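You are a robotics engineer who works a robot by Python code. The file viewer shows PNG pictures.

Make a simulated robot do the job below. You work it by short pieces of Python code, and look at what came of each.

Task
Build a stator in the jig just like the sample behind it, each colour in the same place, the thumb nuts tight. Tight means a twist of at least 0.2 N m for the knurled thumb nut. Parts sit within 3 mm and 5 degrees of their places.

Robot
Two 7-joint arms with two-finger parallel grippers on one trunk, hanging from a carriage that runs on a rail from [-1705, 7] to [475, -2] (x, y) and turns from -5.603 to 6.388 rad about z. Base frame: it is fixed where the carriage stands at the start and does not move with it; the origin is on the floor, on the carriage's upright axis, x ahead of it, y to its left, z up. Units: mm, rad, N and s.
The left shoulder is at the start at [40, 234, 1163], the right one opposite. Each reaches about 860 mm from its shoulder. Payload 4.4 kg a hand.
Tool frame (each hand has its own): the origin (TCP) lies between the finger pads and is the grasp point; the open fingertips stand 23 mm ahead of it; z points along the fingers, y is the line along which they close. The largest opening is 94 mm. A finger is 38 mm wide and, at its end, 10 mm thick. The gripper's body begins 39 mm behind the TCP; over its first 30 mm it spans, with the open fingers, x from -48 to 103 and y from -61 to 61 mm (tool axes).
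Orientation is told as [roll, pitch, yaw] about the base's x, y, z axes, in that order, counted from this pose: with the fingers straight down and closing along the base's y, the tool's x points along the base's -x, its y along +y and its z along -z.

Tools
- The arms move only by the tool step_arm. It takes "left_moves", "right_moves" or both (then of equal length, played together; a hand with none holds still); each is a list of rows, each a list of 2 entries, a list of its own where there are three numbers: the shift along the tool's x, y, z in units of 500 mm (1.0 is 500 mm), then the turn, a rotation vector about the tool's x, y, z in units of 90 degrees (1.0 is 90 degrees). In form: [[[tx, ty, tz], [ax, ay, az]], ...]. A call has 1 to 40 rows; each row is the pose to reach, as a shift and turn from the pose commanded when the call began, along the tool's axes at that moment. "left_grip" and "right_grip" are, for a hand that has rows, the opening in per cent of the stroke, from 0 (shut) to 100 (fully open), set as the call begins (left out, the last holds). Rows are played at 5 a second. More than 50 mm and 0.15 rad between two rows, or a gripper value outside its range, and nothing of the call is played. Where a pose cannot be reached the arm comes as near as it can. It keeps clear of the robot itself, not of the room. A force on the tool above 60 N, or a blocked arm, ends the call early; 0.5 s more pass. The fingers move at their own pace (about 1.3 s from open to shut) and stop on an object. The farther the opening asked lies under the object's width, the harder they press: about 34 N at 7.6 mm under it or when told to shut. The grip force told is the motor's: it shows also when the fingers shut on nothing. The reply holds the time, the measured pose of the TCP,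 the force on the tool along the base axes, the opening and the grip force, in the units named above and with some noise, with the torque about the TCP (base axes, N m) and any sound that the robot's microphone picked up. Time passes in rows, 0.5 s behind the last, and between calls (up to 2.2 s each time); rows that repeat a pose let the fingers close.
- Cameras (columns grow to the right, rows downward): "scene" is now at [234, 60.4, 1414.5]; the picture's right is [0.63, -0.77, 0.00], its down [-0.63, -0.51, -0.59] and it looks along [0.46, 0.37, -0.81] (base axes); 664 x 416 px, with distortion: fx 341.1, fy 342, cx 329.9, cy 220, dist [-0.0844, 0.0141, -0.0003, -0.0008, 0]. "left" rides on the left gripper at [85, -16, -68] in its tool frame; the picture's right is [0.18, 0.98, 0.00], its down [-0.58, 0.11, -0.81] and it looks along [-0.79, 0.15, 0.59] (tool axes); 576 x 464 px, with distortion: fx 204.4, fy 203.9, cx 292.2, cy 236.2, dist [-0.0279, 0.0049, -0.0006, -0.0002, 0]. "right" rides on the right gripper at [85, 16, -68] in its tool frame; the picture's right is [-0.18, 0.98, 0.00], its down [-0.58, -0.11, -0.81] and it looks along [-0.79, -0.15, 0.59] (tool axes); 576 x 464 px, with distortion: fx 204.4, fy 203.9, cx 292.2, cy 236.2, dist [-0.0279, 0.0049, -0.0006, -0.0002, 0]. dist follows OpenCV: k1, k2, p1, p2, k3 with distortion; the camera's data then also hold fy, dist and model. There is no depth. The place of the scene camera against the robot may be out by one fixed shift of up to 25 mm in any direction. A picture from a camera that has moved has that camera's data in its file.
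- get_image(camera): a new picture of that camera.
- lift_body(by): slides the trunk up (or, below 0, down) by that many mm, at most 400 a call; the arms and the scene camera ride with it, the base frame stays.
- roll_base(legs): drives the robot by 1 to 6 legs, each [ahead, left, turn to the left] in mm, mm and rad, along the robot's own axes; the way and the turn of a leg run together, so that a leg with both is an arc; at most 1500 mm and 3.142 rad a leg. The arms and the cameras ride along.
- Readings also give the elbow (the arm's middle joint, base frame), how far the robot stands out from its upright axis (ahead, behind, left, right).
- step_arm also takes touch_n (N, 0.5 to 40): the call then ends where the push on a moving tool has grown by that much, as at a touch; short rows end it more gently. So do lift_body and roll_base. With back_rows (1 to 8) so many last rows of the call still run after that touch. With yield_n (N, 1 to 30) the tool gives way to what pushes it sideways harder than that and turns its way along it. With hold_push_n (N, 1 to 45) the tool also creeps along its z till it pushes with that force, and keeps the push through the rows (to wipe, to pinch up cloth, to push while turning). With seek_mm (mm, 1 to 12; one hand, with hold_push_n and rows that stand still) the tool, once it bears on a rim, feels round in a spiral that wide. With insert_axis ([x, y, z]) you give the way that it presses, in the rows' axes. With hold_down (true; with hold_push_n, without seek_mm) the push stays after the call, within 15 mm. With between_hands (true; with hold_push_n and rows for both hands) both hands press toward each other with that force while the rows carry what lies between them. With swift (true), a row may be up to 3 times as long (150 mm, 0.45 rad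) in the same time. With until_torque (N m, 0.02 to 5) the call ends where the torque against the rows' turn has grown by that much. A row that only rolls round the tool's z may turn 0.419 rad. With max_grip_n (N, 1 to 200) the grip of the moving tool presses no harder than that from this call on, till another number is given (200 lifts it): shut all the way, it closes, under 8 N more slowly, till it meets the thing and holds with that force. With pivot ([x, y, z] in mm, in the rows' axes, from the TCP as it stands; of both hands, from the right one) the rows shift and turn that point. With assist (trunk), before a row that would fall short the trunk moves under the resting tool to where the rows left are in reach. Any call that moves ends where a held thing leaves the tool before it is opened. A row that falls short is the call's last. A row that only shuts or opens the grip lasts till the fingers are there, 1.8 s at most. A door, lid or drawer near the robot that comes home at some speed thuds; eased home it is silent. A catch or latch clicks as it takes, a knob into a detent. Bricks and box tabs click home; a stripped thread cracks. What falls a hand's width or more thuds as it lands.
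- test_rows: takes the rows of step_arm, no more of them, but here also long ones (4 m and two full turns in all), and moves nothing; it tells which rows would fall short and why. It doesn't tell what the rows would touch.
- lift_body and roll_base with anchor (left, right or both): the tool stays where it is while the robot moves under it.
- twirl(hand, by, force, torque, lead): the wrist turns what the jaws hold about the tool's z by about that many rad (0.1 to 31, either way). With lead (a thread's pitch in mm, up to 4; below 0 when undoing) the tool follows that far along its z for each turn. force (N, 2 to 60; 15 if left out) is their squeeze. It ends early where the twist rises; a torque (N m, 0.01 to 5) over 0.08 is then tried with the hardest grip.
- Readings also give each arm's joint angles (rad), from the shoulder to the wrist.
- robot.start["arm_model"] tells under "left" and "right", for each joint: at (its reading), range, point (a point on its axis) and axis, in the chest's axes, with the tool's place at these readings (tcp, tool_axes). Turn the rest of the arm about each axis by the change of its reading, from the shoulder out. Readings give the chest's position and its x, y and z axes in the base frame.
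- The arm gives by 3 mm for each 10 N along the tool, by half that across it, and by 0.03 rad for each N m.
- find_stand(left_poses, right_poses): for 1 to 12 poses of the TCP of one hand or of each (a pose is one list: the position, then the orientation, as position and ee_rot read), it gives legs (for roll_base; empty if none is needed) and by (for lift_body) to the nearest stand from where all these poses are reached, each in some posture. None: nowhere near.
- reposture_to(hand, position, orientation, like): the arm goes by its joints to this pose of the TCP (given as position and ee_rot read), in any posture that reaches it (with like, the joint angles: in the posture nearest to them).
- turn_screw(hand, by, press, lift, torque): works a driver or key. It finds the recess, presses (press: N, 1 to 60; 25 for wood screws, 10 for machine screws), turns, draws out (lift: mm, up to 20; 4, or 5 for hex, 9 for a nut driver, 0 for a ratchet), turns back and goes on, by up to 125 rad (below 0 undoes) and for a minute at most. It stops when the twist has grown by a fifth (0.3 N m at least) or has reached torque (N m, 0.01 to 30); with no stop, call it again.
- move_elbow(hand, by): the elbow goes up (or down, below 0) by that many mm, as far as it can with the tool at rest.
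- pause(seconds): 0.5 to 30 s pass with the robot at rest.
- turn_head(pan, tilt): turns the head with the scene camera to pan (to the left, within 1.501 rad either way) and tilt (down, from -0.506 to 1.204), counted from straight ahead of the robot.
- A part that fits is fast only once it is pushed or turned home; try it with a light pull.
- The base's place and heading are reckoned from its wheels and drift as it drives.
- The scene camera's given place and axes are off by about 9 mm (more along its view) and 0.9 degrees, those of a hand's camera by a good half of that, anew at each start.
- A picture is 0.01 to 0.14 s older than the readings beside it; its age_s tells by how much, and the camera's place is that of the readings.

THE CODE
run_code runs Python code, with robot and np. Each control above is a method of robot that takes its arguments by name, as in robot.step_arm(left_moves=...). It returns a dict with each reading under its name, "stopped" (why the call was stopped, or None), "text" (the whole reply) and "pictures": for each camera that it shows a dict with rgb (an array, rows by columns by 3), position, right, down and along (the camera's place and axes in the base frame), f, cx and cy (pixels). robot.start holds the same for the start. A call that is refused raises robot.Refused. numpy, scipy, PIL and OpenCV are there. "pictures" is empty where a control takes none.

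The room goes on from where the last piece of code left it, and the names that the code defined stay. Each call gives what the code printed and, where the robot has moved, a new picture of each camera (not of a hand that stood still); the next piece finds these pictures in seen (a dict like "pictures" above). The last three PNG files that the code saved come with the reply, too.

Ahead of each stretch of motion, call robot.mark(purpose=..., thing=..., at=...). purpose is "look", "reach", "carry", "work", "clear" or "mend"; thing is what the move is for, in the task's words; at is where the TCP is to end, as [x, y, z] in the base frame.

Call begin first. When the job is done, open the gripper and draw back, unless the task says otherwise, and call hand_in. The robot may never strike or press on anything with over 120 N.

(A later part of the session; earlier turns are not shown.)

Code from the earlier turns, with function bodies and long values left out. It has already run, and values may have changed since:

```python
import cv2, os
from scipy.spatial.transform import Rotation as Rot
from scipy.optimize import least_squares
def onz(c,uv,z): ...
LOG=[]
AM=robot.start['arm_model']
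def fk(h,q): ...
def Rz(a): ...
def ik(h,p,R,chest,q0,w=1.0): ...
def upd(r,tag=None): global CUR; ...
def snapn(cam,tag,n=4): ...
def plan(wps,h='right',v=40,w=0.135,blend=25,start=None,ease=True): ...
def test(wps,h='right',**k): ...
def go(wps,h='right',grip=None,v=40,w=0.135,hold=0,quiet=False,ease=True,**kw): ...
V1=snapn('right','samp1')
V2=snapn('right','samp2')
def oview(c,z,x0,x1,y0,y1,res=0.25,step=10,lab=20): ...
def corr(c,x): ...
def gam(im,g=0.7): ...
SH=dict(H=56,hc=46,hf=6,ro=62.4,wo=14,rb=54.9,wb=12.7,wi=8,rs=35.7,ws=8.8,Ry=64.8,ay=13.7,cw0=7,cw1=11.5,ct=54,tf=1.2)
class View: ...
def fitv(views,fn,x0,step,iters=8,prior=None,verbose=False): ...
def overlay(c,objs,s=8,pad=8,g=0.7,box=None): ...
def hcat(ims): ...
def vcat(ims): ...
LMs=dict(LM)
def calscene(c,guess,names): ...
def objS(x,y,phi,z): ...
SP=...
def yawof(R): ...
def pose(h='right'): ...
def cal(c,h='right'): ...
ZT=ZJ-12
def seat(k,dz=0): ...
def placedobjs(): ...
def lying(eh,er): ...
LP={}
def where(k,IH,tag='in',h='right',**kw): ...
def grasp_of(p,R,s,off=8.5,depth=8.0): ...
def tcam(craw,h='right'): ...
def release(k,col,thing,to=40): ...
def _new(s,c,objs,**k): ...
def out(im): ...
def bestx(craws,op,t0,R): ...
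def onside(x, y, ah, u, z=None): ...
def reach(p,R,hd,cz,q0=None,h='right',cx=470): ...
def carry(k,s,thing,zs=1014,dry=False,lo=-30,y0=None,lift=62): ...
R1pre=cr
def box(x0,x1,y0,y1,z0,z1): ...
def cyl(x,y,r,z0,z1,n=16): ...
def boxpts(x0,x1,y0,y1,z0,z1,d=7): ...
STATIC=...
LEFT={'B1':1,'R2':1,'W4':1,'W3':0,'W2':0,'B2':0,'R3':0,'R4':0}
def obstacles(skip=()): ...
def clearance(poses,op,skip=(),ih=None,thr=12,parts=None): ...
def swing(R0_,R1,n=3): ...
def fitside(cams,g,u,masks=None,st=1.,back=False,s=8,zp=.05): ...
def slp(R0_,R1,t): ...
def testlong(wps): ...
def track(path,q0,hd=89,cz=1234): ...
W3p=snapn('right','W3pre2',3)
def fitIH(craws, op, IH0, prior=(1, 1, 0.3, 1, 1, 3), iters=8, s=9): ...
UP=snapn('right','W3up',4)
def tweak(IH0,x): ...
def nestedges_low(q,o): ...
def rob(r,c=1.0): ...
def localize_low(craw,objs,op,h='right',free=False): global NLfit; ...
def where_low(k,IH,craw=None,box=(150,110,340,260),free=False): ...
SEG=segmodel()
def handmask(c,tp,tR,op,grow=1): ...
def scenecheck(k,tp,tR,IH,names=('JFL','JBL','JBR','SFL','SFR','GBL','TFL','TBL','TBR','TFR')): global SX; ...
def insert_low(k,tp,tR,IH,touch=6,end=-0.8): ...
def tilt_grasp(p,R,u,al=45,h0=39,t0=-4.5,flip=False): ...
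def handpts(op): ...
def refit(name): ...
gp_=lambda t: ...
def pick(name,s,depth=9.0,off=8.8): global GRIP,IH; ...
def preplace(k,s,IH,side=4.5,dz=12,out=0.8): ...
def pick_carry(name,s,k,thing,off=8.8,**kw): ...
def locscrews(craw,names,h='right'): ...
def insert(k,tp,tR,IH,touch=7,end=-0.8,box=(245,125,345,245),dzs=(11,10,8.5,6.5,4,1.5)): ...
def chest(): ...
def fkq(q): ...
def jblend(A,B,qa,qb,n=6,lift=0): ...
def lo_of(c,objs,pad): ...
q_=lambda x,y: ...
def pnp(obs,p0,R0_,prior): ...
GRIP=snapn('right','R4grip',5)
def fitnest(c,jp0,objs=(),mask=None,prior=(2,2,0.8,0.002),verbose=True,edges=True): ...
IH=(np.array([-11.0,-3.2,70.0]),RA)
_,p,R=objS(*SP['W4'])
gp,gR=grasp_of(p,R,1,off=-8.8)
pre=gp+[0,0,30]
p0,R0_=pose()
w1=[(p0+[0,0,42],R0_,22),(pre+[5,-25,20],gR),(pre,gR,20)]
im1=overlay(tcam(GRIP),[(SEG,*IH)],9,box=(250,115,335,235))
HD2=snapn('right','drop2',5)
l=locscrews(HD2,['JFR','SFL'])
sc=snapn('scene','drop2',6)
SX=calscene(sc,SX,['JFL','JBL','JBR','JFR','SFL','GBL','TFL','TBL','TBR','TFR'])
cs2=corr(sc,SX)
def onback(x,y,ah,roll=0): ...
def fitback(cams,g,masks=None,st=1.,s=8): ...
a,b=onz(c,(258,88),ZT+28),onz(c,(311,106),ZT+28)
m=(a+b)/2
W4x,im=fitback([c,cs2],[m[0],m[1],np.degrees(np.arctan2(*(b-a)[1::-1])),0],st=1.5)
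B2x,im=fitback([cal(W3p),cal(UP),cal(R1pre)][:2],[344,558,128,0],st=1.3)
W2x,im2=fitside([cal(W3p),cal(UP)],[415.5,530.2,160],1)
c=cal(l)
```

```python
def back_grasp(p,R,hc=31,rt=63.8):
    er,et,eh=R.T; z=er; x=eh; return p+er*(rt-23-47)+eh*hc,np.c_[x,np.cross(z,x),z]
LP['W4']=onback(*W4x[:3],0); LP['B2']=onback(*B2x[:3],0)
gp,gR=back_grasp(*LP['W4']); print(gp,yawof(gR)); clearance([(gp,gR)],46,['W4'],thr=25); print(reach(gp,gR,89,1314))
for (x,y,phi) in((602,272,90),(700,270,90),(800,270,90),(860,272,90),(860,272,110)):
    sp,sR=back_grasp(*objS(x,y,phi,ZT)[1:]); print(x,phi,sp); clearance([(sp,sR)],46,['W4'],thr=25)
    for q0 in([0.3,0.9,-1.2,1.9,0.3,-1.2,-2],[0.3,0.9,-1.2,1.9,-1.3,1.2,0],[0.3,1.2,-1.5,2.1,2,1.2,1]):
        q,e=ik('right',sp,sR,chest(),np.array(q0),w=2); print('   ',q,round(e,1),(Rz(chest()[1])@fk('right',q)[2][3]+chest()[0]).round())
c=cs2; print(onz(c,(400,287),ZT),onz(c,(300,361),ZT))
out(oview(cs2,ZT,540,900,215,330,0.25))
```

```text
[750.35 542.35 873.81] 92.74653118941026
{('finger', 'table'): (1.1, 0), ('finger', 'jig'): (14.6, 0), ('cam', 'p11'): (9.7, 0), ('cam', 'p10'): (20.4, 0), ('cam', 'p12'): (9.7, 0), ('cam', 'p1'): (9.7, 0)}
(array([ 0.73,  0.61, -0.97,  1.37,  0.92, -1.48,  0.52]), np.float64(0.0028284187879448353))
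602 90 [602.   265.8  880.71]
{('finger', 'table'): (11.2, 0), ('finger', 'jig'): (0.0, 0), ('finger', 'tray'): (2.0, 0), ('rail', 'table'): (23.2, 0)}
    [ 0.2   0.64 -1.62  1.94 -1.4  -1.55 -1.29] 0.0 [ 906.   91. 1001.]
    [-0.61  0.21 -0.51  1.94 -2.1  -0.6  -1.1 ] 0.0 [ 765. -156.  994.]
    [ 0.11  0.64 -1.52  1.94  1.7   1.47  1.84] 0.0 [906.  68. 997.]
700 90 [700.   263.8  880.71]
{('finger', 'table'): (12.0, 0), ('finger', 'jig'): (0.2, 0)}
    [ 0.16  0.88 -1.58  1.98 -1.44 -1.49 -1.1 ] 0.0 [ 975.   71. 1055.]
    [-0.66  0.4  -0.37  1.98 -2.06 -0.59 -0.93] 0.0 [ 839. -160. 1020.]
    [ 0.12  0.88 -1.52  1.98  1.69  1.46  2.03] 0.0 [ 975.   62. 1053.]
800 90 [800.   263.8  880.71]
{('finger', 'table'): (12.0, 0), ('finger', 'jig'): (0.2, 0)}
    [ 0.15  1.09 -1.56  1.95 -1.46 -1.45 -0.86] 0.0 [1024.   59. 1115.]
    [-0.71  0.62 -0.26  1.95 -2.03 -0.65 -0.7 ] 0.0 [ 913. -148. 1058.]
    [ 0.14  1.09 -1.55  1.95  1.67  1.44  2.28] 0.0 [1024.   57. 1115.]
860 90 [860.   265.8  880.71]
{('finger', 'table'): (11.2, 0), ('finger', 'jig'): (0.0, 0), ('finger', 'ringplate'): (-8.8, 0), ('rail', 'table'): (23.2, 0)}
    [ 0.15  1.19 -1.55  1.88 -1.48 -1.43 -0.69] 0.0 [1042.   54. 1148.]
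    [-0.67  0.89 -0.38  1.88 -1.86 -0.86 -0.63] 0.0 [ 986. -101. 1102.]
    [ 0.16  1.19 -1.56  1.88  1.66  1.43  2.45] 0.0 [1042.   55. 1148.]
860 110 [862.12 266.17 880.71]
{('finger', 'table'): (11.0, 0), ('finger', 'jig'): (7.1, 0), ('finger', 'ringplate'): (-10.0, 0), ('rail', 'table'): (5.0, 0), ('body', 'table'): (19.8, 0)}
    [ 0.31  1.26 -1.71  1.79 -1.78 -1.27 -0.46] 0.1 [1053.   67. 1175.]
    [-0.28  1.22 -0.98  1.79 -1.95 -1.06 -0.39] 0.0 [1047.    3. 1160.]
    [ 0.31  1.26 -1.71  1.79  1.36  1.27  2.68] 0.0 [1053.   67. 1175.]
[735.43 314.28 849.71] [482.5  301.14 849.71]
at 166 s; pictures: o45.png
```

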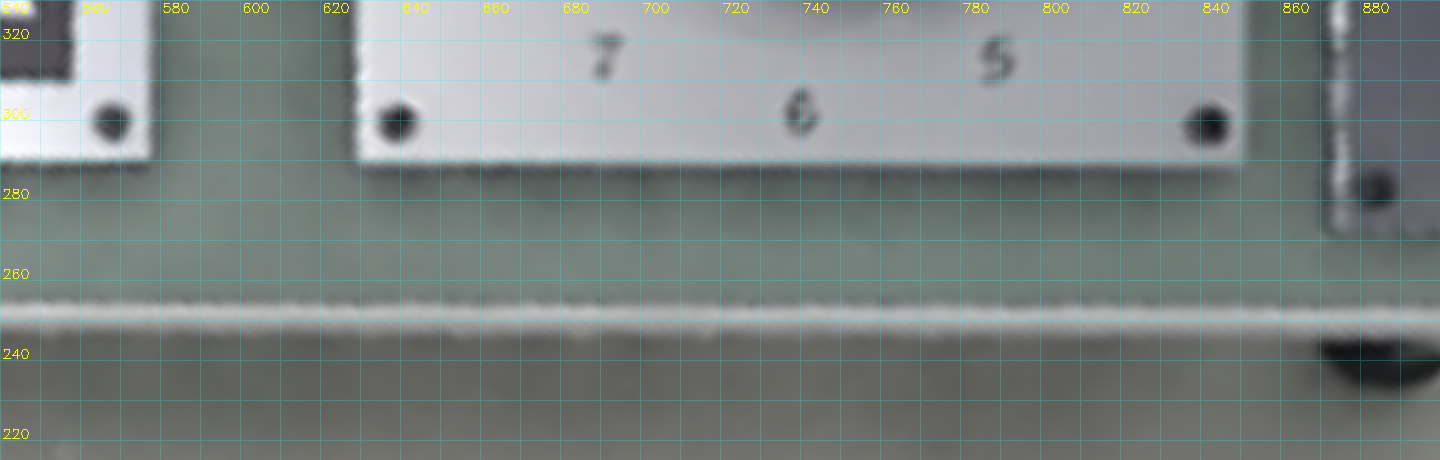

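```python
import inspect
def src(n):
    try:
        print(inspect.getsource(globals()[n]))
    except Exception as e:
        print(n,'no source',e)
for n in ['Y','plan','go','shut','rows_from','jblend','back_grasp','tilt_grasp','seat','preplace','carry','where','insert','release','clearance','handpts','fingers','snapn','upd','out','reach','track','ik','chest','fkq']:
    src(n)
```

```text
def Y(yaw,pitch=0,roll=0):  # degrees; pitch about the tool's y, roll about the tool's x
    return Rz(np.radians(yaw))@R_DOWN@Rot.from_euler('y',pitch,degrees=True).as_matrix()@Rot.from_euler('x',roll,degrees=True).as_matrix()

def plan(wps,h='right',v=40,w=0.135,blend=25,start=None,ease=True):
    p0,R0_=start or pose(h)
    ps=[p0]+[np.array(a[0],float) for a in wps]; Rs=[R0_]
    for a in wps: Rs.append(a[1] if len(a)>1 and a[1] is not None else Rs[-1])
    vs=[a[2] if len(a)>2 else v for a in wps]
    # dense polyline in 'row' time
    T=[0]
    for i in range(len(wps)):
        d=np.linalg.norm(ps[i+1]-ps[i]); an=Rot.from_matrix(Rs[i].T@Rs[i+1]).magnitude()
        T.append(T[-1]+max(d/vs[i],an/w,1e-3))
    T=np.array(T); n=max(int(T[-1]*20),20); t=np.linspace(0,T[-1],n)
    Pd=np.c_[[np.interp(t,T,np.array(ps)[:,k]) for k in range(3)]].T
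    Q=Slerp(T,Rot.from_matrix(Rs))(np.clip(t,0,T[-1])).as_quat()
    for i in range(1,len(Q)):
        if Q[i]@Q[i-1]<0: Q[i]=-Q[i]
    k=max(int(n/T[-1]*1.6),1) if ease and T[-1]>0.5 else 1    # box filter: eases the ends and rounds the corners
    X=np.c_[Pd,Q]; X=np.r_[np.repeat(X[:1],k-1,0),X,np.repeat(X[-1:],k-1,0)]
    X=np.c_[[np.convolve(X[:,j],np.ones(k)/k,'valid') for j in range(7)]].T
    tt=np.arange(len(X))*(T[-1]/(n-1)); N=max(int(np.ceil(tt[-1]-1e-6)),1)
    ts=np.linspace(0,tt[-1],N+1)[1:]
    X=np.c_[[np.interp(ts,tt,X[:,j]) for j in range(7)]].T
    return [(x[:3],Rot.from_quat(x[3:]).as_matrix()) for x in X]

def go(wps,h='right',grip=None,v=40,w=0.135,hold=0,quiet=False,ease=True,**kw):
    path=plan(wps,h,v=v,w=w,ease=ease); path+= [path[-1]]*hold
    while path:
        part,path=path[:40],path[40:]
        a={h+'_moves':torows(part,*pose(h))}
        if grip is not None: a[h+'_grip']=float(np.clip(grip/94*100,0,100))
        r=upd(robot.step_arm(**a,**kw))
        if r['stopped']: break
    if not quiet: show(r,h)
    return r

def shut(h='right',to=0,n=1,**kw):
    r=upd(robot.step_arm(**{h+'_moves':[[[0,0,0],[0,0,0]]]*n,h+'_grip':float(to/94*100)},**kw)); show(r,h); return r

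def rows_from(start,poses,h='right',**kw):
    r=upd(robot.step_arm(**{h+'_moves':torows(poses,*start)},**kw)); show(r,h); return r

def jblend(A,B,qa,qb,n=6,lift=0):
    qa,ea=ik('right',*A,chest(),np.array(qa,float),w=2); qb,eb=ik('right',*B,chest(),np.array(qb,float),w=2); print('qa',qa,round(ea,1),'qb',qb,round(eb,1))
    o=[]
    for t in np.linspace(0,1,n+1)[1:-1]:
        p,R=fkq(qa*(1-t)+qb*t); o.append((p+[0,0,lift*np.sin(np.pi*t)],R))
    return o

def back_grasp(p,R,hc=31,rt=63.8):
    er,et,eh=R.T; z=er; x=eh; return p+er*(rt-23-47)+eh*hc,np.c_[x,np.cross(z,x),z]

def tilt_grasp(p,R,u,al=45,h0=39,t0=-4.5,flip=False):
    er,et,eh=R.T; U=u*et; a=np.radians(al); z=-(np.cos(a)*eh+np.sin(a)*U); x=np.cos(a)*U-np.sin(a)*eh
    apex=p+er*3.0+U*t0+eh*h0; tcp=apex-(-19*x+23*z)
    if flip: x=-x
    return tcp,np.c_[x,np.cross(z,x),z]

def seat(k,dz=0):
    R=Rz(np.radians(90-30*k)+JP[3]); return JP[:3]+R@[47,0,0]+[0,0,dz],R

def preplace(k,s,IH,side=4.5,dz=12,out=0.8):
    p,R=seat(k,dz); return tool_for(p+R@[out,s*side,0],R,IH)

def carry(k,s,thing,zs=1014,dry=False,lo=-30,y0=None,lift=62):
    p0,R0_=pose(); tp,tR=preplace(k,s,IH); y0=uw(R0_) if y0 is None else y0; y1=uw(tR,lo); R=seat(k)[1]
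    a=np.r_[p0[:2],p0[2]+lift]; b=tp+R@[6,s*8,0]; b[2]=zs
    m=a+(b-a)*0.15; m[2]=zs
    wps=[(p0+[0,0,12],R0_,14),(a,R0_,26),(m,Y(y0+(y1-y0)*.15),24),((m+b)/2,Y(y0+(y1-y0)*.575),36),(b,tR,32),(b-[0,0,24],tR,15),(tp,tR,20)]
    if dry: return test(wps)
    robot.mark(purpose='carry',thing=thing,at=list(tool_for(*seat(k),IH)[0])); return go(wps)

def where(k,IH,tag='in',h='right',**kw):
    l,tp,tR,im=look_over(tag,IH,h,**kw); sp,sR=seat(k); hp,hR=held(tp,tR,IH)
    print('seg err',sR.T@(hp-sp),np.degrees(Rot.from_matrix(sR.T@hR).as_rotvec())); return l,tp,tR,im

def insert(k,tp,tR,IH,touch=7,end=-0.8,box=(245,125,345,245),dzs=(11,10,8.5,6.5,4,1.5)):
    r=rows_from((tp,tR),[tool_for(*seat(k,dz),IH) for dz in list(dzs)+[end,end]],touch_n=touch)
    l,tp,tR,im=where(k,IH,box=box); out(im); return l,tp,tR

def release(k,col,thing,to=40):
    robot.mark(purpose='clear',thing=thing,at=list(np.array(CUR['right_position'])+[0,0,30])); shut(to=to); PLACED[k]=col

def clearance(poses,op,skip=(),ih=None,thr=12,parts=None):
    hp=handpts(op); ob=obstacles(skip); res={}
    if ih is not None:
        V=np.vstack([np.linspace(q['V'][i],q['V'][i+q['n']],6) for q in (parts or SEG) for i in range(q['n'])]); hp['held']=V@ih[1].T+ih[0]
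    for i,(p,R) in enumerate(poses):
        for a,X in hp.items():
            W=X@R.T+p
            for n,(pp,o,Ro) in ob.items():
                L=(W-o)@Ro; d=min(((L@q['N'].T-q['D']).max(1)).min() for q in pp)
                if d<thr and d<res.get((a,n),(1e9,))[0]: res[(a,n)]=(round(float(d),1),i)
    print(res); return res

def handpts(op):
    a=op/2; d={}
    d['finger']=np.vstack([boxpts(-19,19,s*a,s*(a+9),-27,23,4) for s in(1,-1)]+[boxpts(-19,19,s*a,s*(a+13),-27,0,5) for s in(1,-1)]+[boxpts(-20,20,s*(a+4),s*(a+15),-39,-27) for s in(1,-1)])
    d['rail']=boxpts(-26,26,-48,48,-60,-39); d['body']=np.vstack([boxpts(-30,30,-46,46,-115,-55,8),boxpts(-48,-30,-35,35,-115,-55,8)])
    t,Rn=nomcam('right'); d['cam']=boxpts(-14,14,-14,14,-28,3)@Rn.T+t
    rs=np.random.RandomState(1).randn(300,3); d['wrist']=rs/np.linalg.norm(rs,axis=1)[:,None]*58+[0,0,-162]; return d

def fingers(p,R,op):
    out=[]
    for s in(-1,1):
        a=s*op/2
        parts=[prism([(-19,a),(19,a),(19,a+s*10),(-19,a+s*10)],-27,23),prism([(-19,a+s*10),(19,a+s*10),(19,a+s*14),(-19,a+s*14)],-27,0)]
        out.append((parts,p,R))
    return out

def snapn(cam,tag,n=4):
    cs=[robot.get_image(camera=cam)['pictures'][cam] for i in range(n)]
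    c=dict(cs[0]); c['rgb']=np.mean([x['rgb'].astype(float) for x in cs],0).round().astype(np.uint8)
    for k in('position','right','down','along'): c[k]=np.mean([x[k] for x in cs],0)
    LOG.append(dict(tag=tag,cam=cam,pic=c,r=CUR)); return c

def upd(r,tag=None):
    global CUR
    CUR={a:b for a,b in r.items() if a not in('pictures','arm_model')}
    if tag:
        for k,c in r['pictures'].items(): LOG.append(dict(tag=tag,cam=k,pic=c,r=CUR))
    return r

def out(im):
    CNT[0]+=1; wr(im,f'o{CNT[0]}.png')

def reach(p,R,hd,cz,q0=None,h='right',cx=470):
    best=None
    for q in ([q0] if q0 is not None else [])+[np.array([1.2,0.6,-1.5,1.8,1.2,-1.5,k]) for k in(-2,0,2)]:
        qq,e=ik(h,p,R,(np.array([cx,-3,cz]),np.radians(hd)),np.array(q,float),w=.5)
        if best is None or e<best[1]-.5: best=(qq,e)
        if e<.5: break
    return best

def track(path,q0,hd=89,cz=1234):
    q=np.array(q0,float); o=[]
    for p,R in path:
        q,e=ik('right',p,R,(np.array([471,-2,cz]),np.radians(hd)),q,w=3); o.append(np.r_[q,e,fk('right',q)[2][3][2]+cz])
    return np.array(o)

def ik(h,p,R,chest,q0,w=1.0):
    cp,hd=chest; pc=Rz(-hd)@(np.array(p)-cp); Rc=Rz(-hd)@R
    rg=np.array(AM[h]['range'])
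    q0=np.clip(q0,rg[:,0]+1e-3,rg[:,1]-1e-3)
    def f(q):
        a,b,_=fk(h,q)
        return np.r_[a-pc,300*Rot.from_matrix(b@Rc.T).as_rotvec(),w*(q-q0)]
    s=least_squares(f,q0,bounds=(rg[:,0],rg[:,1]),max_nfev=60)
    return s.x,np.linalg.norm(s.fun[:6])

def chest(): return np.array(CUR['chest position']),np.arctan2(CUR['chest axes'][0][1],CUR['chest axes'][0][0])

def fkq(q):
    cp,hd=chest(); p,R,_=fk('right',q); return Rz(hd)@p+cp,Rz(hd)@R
at 166 s; pictures: none, as the robot has not moved
```

```python
sc=snapn('scene','s166',4); rc=snapn('right','r166',4)
out(cv2.resize(sc['rgb'],None,fx=2,fy=2,interpolation=cv2.INTER_CUBIC))
out(cv2.resize(rc['rgb'],None,fx=2,fy=2,interpolation=cv2.INTER_CUBIC))
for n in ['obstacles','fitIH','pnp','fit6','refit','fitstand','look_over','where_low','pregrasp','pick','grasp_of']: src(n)
print(LP, SP, LEFT, STATIC.keys(), W4x,B2x,W2x)
```

```text
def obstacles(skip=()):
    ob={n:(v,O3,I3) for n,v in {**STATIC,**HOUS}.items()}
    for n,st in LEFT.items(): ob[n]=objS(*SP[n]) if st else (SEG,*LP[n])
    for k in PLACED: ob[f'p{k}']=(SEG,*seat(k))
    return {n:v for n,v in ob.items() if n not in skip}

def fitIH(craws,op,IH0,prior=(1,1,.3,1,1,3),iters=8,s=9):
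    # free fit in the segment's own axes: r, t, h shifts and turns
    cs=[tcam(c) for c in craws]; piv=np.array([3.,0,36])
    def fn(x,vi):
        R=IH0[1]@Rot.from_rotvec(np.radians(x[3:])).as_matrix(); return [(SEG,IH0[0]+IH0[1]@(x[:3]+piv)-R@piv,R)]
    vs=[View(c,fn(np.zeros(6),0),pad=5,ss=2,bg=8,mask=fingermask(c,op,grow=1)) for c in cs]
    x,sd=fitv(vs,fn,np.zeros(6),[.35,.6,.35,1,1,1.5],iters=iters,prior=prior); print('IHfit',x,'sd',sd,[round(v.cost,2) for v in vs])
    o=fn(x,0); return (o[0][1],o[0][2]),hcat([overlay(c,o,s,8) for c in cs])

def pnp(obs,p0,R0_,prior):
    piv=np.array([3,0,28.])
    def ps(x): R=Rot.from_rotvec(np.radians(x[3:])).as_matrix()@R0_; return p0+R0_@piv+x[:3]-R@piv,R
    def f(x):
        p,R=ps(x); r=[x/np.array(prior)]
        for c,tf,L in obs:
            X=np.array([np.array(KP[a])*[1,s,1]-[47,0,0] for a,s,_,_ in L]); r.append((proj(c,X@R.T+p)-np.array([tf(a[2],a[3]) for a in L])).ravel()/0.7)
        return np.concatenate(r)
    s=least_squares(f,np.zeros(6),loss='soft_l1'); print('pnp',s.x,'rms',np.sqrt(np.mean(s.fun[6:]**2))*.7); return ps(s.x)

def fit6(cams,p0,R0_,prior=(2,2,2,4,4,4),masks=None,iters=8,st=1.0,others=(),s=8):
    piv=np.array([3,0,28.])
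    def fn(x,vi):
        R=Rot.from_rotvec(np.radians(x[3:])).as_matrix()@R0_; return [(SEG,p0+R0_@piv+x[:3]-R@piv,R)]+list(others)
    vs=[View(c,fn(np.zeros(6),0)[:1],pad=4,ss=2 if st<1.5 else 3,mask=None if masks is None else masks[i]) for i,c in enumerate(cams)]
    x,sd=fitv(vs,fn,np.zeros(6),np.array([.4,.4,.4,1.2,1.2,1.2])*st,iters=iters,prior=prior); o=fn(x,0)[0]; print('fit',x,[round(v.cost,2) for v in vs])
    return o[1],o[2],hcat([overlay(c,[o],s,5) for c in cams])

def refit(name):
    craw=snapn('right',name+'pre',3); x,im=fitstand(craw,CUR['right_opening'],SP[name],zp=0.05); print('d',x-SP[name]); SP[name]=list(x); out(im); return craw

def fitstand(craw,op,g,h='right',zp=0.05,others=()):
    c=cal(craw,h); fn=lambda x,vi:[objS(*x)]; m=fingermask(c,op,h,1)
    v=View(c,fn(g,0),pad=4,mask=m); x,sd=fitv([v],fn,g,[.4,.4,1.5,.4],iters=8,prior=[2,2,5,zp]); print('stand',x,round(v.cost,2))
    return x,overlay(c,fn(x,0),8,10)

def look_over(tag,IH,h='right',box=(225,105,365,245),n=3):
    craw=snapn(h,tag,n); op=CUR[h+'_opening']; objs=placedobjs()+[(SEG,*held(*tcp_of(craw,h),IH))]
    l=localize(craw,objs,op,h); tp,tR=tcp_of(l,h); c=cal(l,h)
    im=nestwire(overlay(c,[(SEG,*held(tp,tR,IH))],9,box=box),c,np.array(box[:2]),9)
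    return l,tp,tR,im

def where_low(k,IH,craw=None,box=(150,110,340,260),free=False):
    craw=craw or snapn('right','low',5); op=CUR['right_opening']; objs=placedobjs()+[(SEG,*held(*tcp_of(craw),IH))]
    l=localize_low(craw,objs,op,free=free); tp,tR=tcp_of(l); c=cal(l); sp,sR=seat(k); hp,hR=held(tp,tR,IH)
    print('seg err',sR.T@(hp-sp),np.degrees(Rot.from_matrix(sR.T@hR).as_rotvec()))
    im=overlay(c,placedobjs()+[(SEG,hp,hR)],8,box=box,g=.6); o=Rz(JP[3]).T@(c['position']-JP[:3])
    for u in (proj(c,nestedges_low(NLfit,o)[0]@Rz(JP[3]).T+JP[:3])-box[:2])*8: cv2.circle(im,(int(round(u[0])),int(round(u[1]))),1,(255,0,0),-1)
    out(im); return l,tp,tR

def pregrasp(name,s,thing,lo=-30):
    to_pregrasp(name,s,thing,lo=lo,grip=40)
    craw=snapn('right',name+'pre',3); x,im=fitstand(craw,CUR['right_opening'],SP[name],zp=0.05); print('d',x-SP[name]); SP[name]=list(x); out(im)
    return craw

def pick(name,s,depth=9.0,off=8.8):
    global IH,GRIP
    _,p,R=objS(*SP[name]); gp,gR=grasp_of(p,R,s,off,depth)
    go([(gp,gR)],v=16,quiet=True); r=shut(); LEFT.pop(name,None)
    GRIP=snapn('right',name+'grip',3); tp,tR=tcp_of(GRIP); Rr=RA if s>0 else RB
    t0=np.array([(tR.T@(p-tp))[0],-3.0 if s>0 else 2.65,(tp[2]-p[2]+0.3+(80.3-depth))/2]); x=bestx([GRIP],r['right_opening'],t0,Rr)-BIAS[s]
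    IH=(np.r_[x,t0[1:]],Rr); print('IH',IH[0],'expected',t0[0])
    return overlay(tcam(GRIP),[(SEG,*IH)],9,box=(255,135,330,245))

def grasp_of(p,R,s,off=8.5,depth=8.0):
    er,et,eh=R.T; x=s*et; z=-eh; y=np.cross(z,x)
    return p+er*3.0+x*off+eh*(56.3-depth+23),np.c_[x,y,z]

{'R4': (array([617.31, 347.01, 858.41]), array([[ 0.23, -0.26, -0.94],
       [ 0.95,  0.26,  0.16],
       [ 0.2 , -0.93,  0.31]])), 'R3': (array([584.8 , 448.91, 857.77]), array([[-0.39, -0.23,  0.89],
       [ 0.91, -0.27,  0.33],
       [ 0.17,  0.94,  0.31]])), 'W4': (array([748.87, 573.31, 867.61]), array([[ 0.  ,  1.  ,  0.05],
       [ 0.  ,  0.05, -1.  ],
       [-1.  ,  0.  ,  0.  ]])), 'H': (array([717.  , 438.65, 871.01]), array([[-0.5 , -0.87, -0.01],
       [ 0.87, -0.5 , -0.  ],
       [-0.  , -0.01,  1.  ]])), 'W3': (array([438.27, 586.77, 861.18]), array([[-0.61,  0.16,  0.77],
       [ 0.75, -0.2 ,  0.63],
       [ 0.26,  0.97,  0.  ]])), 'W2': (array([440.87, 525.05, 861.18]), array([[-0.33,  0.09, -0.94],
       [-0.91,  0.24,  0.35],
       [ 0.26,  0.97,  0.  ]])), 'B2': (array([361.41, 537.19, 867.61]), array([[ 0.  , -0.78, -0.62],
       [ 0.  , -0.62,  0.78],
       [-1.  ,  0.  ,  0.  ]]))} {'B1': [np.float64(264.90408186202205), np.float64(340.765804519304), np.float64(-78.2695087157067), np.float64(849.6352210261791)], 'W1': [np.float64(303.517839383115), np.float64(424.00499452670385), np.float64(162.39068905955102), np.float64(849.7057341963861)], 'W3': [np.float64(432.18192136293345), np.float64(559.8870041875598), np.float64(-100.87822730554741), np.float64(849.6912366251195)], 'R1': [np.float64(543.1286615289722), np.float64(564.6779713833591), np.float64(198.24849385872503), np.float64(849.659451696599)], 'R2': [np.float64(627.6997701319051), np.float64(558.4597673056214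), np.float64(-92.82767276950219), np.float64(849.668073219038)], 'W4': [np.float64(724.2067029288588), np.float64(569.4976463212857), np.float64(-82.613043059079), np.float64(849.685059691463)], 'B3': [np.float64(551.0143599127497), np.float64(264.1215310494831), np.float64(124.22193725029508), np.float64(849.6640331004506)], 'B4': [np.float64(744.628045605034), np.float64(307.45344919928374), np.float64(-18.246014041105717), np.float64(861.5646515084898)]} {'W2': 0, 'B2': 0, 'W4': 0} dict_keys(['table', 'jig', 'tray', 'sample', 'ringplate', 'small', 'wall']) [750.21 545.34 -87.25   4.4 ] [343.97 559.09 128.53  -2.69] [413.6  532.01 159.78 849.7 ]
at 166 s; pictures: o46.png, o47.png
```

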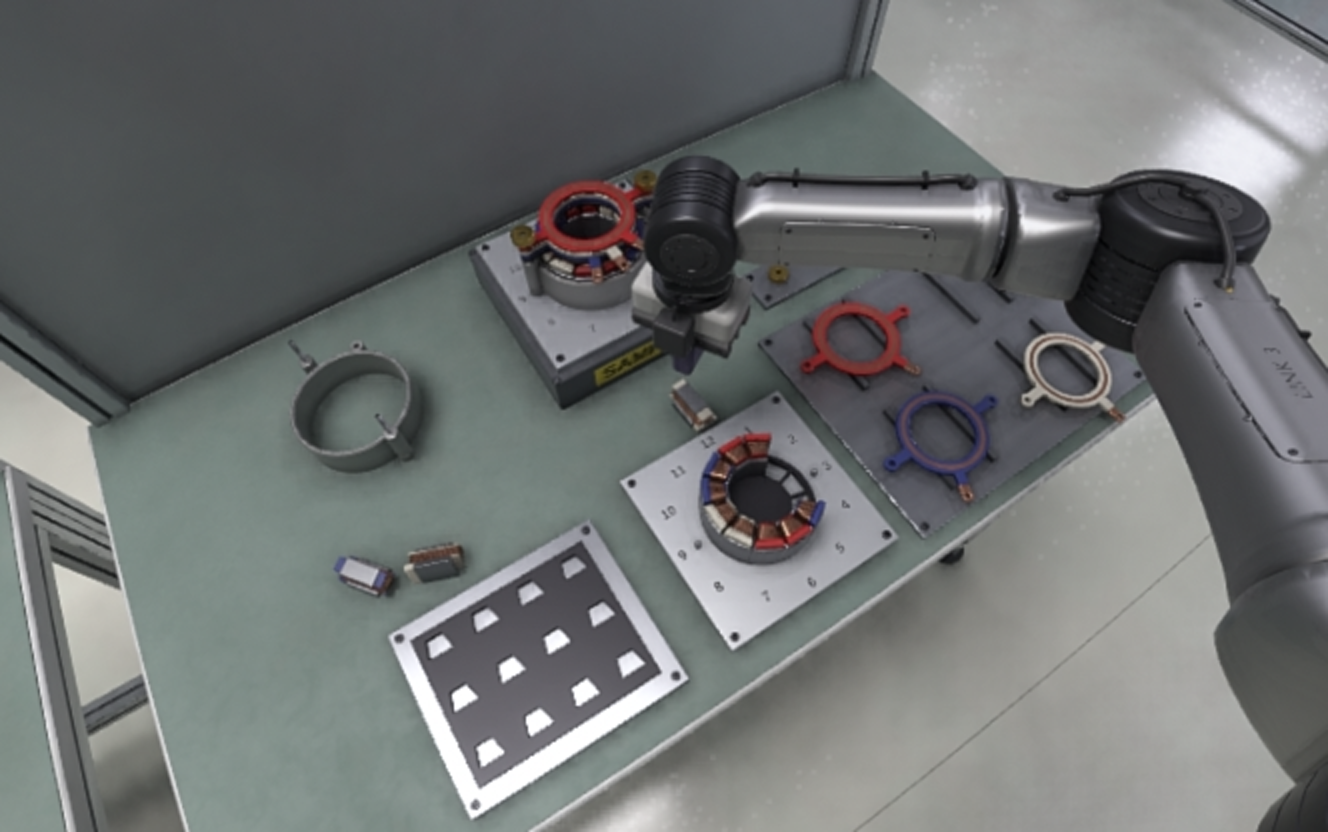

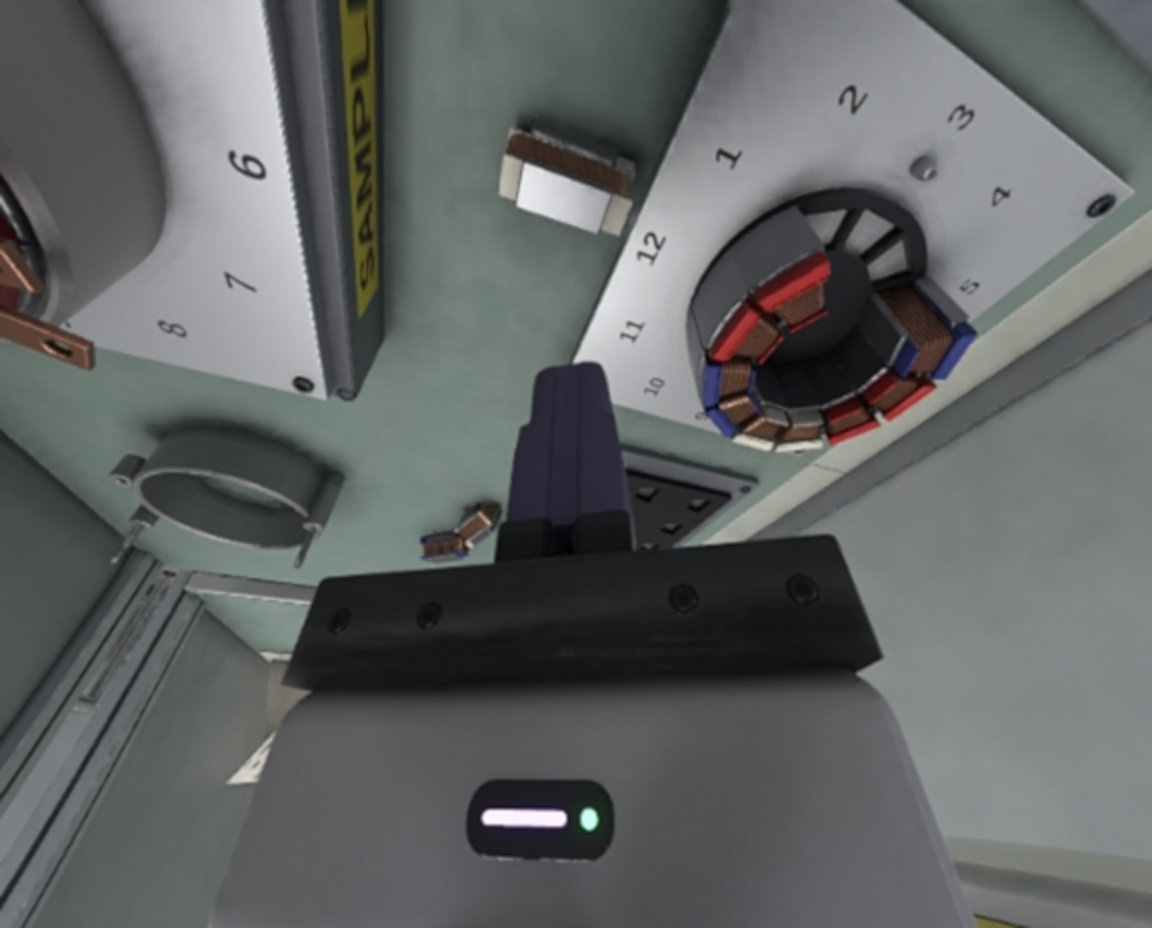

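```python
print(np.array(AM['right']['range']).round(2)); print(np.array(AM['left']['range']).round(2))
print({k:np.round(v,2).tolist() for k,v in AM['right'].items() if k!='range'})
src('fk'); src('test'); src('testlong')
print({k:v for k,v in CUR.items() if k!='text'})
print(SH)
```

```text
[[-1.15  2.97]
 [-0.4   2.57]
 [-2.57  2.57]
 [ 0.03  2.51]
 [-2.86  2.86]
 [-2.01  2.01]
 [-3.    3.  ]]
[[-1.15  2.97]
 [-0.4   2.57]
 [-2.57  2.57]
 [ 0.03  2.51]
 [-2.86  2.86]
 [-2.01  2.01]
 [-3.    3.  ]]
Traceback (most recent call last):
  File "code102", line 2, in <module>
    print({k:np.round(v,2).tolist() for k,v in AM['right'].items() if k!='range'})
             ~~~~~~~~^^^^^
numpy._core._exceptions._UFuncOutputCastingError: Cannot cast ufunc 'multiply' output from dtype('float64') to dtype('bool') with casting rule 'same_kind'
at 166 s; pictures: none, as the robot has not moved
```

```python
print(AM['right'])
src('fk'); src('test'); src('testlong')
print({k:v for k,v in CUR.items() if k!='text'})
print(SH)
for q in SEG: print(np.round(q['V'].min(0)+[47,0,0],1),np.round(q['V'].max(0)+[47,0,0],1))
```

```text
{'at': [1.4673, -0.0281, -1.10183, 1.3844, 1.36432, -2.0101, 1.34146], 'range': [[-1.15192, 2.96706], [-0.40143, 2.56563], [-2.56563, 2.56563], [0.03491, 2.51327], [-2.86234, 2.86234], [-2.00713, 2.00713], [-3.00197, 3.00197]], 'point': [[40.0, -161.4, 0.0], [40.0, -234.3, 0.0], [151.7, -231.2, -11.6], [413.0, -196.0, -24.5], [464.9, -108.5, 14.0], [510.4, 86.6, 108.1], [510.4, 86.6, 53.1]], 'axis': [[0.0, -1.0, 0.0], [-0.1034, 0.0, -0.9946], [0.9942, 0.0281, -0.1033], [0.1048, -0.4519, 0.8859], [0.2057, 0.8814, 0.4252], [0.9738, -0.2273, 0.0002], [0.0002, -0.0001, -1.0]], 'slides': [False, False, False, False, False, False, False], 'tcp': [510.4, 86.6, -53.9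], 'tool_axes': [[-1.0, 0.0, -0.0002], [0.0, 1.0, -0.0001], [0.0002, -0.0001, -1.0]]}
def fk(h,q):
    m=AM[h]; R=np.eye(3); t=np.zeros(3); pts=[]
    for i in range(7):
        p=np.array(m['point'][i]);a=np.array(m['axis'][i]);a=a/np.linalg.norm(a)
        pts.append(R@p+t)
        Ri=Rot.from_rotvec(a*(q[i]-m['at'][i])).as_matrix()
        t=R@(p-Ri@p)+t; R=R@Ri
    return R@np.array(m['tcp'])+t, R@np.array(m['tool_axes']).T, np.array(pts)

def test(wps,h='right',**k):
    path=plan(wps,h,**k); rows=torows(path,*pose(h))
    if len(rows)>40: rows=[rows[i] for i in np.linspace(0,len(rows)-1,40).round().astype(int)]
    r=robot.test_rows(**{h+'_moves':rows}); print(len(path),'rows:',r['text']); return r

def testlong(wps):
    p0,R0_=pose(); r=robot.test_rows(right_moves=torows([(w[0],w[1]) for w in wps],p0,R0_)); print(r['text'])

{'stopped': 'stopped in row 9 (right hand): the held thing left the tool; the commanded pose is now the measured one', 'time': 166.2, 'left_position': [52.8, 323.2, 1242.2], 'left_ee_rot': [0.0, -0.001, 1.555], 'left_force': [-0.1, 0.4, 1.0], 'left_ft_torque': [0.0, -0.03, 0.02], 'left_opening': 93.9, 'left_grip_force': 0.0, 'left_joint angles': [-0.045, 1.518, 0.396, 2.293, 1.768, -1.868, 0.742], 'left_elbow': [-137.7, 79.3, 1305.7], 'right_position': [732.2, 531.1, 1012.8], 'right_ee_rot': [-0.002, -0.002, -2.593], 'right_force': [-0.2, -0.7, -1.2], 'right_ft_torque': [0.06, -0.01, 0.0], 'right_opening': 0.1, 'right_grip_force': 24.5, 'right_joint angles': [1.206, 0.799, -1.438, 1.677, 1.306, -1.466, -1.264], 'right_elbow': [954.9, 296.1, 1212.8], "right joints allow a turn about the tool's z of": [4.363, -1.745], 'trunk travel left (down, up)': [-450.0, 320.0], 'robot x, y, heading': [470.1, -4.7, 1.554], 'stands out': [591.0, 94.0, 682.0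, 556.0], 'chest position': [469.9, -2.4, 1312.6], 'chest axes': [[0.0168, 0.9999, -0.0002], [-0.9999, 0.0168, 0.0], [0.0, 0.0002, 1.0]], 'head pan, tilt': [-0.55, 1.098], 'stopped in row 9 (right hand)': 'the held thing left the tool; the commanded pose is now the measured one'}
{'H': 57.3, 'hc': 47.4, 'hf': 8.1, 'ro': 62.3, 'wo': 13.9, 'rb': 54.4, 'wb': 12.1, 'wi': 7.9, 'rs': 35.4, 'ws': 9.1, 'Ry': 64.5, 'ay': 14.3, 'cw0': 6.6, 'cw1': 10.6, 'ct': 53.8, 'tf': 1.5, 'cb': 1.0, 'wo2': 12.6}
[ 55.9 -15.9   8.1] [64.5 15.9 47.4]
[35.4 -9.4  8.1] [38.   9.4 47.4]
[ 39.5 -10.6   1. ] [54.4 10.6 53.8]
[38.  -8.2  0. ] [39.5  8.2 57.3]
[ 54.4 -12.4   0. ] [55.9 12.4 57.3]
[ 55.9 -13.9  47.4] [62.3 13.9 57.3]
at 166 s; pictures: none, as the robot has not moved
```

```python
np.set_printoptions(precision=2,suppress=True,linewidth=170)
RG=np.array(AM['right']['range'])
def bestik(p,R,ch=None,h='right',n=14,seed=0,qref=None,wq=0.0):
    cp,hd=ch or chest(); pc=Rz(-hd)@(np.array(p)-cp); Rc=Rz(-hd)@R
    rs=np.random.RandomState(seed); mid=RG.mean(1); half=(RG[:,1]-RG[:,0])/2; res=[]
    for i in range(n):
        q0=np.array(qref) if (qref is not None and i==0) else mid+half*rs.uniform(-.7,.7,7)
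        def f(q):
            a,b,_=fk(h,q); m=np.minimum(q-RG[:,0],RG[:,1]-q)
            return np.r_[a-pc,300*Rot.from_matrix(b@Rc.T).as_rotvec(),3*np.maximum(0.6-m,0),(wq*(q-qref) if qref is not None else [])]
        s=least_squares(f,np.clip(q0,RG[:,0]+1e-3,RG[:,1]-1e-3),bounds=(RG[:,0],RG[:,1]),max_nfev=60)
        m=np.minimum(s.x-RG[:,0],RG[:,1]-s.x).min(); res.append((s.cost,np.linalg.norm(s.fun[:6]),m,s.x))
    res.sort(key=lambda a:a[0]); return res[0][1:]
def chestat(x,hd,z=1313): return (np.array([x,-3,z]),np.radians(hd))
qn=np.array(CUR['right_joint angles'])
p,R=LP['W2']
for al in (45,55,65):
  for flip in (False,):
    g=tilt_grasp(p,R,1,al=al,flip=flip)
    for ch in [(470,89),(470,112),(300,89),(200,89)]:
        print('W2',al,flip,ch,*bestik(*g,chestat(*ch),n=4,qref=qn,wq=.3))
    for k in (2,3):
        t=tilt_grasp(*seat(k),1,al=al,flip=flip)
        for ch in [(470,89),(470,112),(300,89)]:
            print('   pocket',k,ch,*bestik(*t,chestat(*ch),n=4,qref=qn,wq=.3))
```

```text
W2 45 False (470, 89) 61.77629293753008 9.793477140362938e-11 [ 1.07 -0.4  -1.57  0.33  1.07 -1.92 -0.55]
W2 45 False (470, 112) 0.0318964067756941 0.188683183120246 [ 1.21  0.01 -2.06  0.6   1.8  -1.82 -0.33]
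W2 45 False (300, 89) 0.08591312884303186 0.17687569677447246 [ 1.16 -0.17 -2.03  0.44  1.49 -1.83 -0.65]
W2 45 False (200, 89) 0.013003851677040651 0.25121305767839663 [ 1.25  0.11 -2.09  0.79  1.53 -1.76 -0.59]
   pocket 2 (470, 89) 0.025018649444036752 0.11933450098799359 [ 1.33  0.55 -2.07  1.33  1.72 -1.67 -2.88]
   pocket 2 (470, 112) 0.015733217006477677 0.27381279767681344 [ 1.23  1.12 -2.01  1.68  1.67 -1.56 -2.73]
   pocket 2 (300, 89) 0.012968330541263664 0.1377230179412003 [ 0.94 -0.26  1.36  1.19  1.37  1.51 -1.35]
   pocket 3 (470, 89) 0.012652551724740918 0.400864261906813 [ 1.29  0.7  -2.    1.33  1.95 -1.58 -2.6 ]
   pocket 3 (470, 112) 0.005957745946446238 0.48998614593314116 [ 1.01  1.28 -1.77  1.65  1.88 -1.46 -2.51]
   pocket 3 (300, 89) 0.008722537726846887 0.3672024211922955 [ 1.29  0.84 -2.08  1.06 -1.24  1.64  0.13]
W2 55 False (470, 89) 38.76302861286171 7.197531459723905e-11 [ 1.09 -0.4  -1.57  0.29  1.16 -1.8  -0.56]
W2 55 False (470, 112) 0.009870033862098246 0.3781154571441989 [ 1.28  0.15 -2.04  0.86  1.84 -1.63 -0.21]
W2 55 False (300, 89) 0.01786527746068617 0.3240116592397393 [ 1.24 -0.02 -2.03  0.73  1.63 -1.68 -0.51]
W2 55 False (200, 89) 0.007025426365739577 0.3831740964238164 [ 1.29  0.21 -2.06  0.93  1.6  -1.62 -0.54]
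   pocket 2 (470, 89) 0.031722209673016824 0.058554756016811815 [ 1.29  0.46 -2.11  1.18  1.78 -1.81 -2.94]
   pocket 2 (470, 112) 0.01913129763479896 0.23087463345122305 [ 1.21  1.04 -2.04  1.55  1.76 -1.68 -2.77]
   pocket 2 (300, 89) 0.01326955331360484 0.1708281785936238 [ 1.06 -0.23  1.64  1.04  0.97  1.44 -1.17]
   pocket 3 (470, 89) 0.02075922311851797 0.2805937918261048 [ 1.25  0.62 -2.03  1.17  2.05 -1.73 -2.68]
   pocket 3 (470, 112) 0.011333877388386754 0.39658268356355286 [ 1.12  1.19 -1.96  1.52  2.04 -1.54 -2.61]
   pocket 3 (300, 89) 0.009903329216904644 0.36767544297057775 [ 1.22  0.03  2.05  0.85  0.8   1.64 -0.77]
W2 65 False (470, 89) 16.14997158492983 1.3172796187177482e-13 [ 1.1  -0.4  -1.58  0.24  1.26 -1.68 -0.6 ]
W2 65 False (470, 112) 0.0022504660423453503 0.5410405201536992 [ 1.29  0.28 -1.99  1.06  1.8  -1.47 -0.13]
W2 65 False (300, 89) 0.00763064735882714 0.471858873246906 [ 1.28  0.1  -2.    0.91  1.68 -1.54 -0.45]
W2 65 False (200, 89) 0.003193539770306453 0.5057287687715892 [ 1.3   0.31 -2.01  1.05  1.62 -1.5  -0.52]
   pocket 2 (470, 89) 0.1267935817723155 4.440892098500626e-16 [ 1.2   0.4  -2.04  1.02  1.74 -2.   -3.  ]
   pocket 2 (470, 112) 0.011447490361031426 0.24362440248136186 [ 1.22  0.94 -2.15  1.43 -1.27  1.76  0.32]
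   pocket 2 (300, 89) 0.06833339237015047 0.25202261728888165 [ 1.12 -0.15  1.9   0.86  0.59  1.5  -0.97]
   pocket 3 (470, 89) 0.03184140894988753 0.11895318981868752 [ 1.2   0.53 -2.05  0.99  2.12 -1.89 -2.76]
   pocket 3 (470, 112) 0.017428329043901767 0.32689893445940665 [ 1.09  1.11 -1.98  1.38  2.15 -1.67 -2.68]
   pocket 3 (300, 89) 0.039556951498958194 0.14540920933591917 [ 1.12  0.12  2.04  0.58  0.74  1.86 -0.67]
at 166 s; pictures: none, as the robot has not moved
```

```python
last=None
for e in LOG:
    r=e['r']
    if not r: continue
    key=(e['tag'],r.get('time'))
    if key==last: continue
    last=key
    print(f"{e['tag']:10s} {e['cam']:6s} t={r.get('time')} op={r.get('right_opening')} gf={r.get('right_grip_force')} p={r.get('right_position')} F={r.get('right_force')}")
```

```text
start      scene  t=0.0 op=94.1 gf=0.0 p=[511.0, 86.3, 1109.2] F=[0.0, -0.3, 0.0]
head1      scene  t=None op=None gf=None p=None F=None
stand      scene  t=11.7 op=94.1 gf=0.0 p=[393.2, 510.8, 1179.6] F=[-0.4, 0.4, 0.0]
samp1      right  t=14.4 op=94.1 gf=0.0 p=[689.2, 690.2, 1068.3] F=[-0.4, 0.2, 0.1]
samp2      right  t=18.0 op=94.1 gf=0.1 p=[826.9, 699.0, 1062.0] F=[-0.1, -0.1, -0.5]
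small      right  t=21.0 op=94.1 gf=0.0 p=[1018.6, 631.8, 986.2] F=[-0.2, 0.2, -0.4]
jig1       right  t=23.6 op=94.1 gf=0.0 p=[756.1, 422.9, 989.4] F=[1.1, 0.4, -0.5]
B4pre      right  t=25.0 op=44.4 gf=0.0 p=[745.1, 298.3, 965.3] F=[0.0, 0.0, -0.3]
B4grip     right  t=27.3 op=23.5 gf=34.1 p=[743.6, 299.1, 933.0] F=[-0.3, 0.1, 2.3]
over11     right  t=32.0 op=23.5 gf=33.9 p=[720.1, 443.4, 941.7] F=[0.3, -0.4, -2.0]
in         right  t=34.2 op=23.5 gf=34.0 p=[717.4, 443.3, 934.4] F=[-0.4, 0.3, -1.9]
B3pre      right  t=41.2 op=40.0 gf=0.2 p=[543.6, 260.2, 951.3] F=[0.4, 0.3, 0.1]
B3grip     right  t=43.2 op=23.8 gf=34.0 p=[539.6, 261.0, 920.4] F=[-0.6, 0.3, 1.5]
in         right  t=46.2 op=23.8 gf=33.7 p=[688.2, 410.3, 943.8] F=[0.9, 0.5, -2.7]
in         right  t=47.8 op=23.8 gf=33.9 p=[687.6, 413.1, 933.6] F=[-0.1, -0.2, 1.5]
W1pre      right  t=52.0 op=40.1 gf=0.1 p=[297.4, 417.8, 949.5] F=[-0.3, -0.5, 0.8]
W1grip     right  t=53.9 op=24.2 gf=33.7 p=[298.0, 417.9, 921.6] F=[-0.8, 0.3, 0.4]
in         right  t=57.5 op=24.0 gf=34.7 p=[686.7, 385.4, 941.8] F=[0.2, 0.3, -1.8]
in         right  t=59.1 op=24.0 gf=33.9 p=[686.9, 391.7, 932.9] F=[-0.4, -1.3, 2.4]
W3pre      right  t=63.8 op=39.8 gf=0.1 p=[438.2, 556.7, 948.2] F=[-0.2, 0.9, 0.3]
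W3grip     right  t=65.8 op=23.9 gf=34.0 p=[439.8, 555.7, 921.7] F=[0.3, -0.1, 1.3]
in         right  t=68.0 op=0.1 gf=26.9 p=[572.5, 447.7, 1004.9] F=[-1.4, 0.4, -0.6]
drop       scene  t=68.0 op=0.1 gf=26.9 p=[572.5, 447.7, 1004.9] F=[-1.4, 0.4, -0.6]
R1pre      right  t=72.6 op=39.9 gf=0.0 p=[538.5, 572.2, 950.1] F=[0.4, 0.5, 0.0]
R1grip     right  t=74.7 op=24.0 gf=34.6 p=[537.6, 570.8, 921.0] F=[0.2, -0.3, 1.9]
in         right  t=79.6 op=24.0 gf=33.4 p=[753.3, 446.2, 943.2] F=[0.0, -0.4, -2.7]
in         right  t=81.2 op=24.0 gf=34.0 p=[746.8, 447.0, 933.4] F=[0.1, 0.1, 1.7]
W3pre2     right  t=87.6 op=37.0 gf=0.1 p=[478.4, 606.2, 917.2] F=[-1.2, -0.3, -0.6]
W3grip2    right  t=90.0 op=29.1 gf=33.5 p=[473.1, 610.4, 885.2] F=[-0.1, 0.4, -0.1]
W3up       right  t=91.5 op=29.0 gf=34.4 p=[472.7, 610.3, 966.5] F=[0.3, -0.8, -1.6]
in         right  t=96.1 op=29.0 gf=34.5 p=[708.3, 347.0, 917.4] F=[0.4, -0.5, -1.7]
low        right  t=96.1 op=29.0 gf=34.5 p=[708.3, 347.0, 917.4] F=[0.4, -0.5, -1.7]
chk        scene  t=96.1 op=29.0 gf=34.5 p=[708.3, 347.0, 917.4] F=[0.4, -0.5, -1.7]
low        right  t=98.0 op=29.0 gf=33.7 p=[705.3, 352.2, 904.6] F=[0.2, -0.4, 2.9]
R2pre      right  t=103.1 op=41.3 gf=0.1 p=[636.5, 557.3, 950.3] F=[-0.2, -0.2, 0.4]
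R2grip     right  t=105.0 op=24.1 gf=34.0 p=[634.5, 556.0, 922.5] F=[0.3, -0.6, 2.2]
in         right  t=108.8 op=24.1 gf=34.2 p=[722.0, 348.6, 943.1] F=[-0.2, -0.4, -2.9]
in         right  t=110.6 op=24.1 gf=33.7 p=[718.1, 349.1, 933.6] F=[2.3, -1.2, 2.0]
R3pre      right  t=114.9 op=36.8 gf=0.0 p=[604.8, 450.9, 921.7] F=[0.4, 0.3, 0.4]
R3at       right  t=116.5 op=36.8 gf=0.0 p=[613.4, 457.8, 898.6] F=[0.2, -0.6, -0.1]
R3grip     right  t=117.9 op=29.4 gf=34.1 p=[613.0, 458.2, 895.9] F=[0.3, 0.9, -0.4]
in         right  t=124.5 op=29.4 gf=33.7 p=[769.8, 348.5, 915.5] F=[0.4, -0.3, -1.3]
in         right  t=126.6 op=29.4 gf=34.1 p=[759.8, 347.6, 901.4] F=[1.9, -0.2, 1.8]
R4pre      right  t=133.3 op=37.3 gf=0.0 p=[595.7, 339.5, 924.9] F=[-0.8, -0.7, 0.2]
R4grip     right  t=136.1 op=29.6 gf=34.3 p=[587.2, 349.4, 895.6] F=[-0.1, 0.5, -0.9]
in         right  t=140.9 op=29.6 gf=34.0 p=[788.4, 427.3, 917.8] F=[0.2, -0.2, -2.8]
in         right  t=142.9 op=29.6 gf=34.0 p=[782.4, 427.6, 901.0] F=[1.1, -0.3, -0.1]
B1pre      right  t=149.6 op=41.6 gf=0.1 p=[274.8, 337.1, 951.9] F=[0.4, 0.6, -0.5]
B1grip     right  t=151.5 op=29.4 gf=33.8 p=[273.8, 338.2, 918.8] F=[0.3, 0.4, 0.5]
in         right  t=157.0 op=29.4 gf=33.8 p=[775.6, 362.8, 943.7] F=[-0.5, 0.5, -1.9]
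in         right  t=158.7 op=29.4 gf=34.2 p=[770.4, 358.0, 932.7] F=[-0.1, 0.4, -2.9]
W4pre      right  t=162.0 op=39.5 gf=0.0 p=[715.1, 566.1, 950.5] F=[-0.4, -0.3, 0.7]
W4grip     right  t=164.1 op=24.2 gf=33.9 p=[715.1, 564.9, 921.6] F=[-0.5, -0.3, 3.9]
in         right  t=166.2 op=0.1 gf=24.5 p=[732.2, 531.1, 1012.8] F=[-0.2, -0.7, -1.2]
drop2      right  t=166.2 op=0.1 gf=24.5 p=[732.2, 531.1, 1012.8] F=[-0.2, -0.7, -1.2]
s166       scene  t=166.2 op=0.1 gf=24.5 p=[732.2, 531.1, 1012.8] F=[-0.2, -0.7, -1.2]
r166       right  t=166.2 op=0.1 gf=24.5 p=[732.2, 531.1, 1012.8] F=[-0.2, -0.7, -1.2]
at 166 s; pictures: none, as the robot has not moved
```

```python
print({k:np.round(v,1) for k,v in LMs.items() if k[0] in 'SJ'})
c1=cal(gp_('samp1')) if not isinstance(gp_('samp1'),list) else None
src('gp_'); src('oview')
a=oview(V1,921.7,600,880,600,800,res=0.4); b=oview(V2,921.7,600,880,600,800,res=0.4)
out(vcat([gam(a),gam(b)]))
for n,v in STATIC.items(): print(n,[ (np.round(q['V'].min(0)),np.round(q['V'].max(0))) for q in v])
```

```text
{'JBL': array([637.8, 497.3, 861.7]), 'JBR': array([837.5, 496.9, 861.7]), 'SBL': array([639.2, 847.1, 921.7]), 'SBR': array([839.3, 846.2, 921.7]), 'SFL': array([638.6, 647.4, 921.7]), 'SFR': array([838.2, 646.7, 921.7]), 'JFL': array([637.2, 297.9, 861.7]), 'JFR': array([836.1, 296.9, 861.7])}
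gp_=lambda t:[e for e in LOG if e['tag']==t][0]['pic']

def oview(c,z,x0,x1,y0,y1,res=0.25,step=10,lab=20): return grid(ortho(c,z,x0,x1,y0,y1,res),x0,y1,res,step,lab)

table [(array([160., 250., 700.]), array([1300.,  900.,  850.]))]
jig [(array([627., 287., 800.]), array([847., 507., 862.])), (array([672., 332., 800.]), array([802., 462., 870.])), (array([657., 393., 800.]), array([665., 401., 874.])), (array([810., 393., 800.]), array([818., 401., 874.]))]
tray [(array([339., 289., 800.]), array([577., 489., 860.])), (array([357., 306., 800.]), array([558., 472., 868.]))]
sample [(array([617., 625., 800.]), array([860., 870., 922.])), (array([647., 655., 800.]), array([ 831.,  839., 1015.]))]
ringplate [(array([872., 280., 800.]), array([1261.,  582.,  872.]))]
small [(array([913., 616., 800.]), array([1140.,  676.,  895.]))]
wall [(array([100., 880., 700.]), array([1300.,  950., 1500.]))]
at 166 s; pictures: o48.png
```

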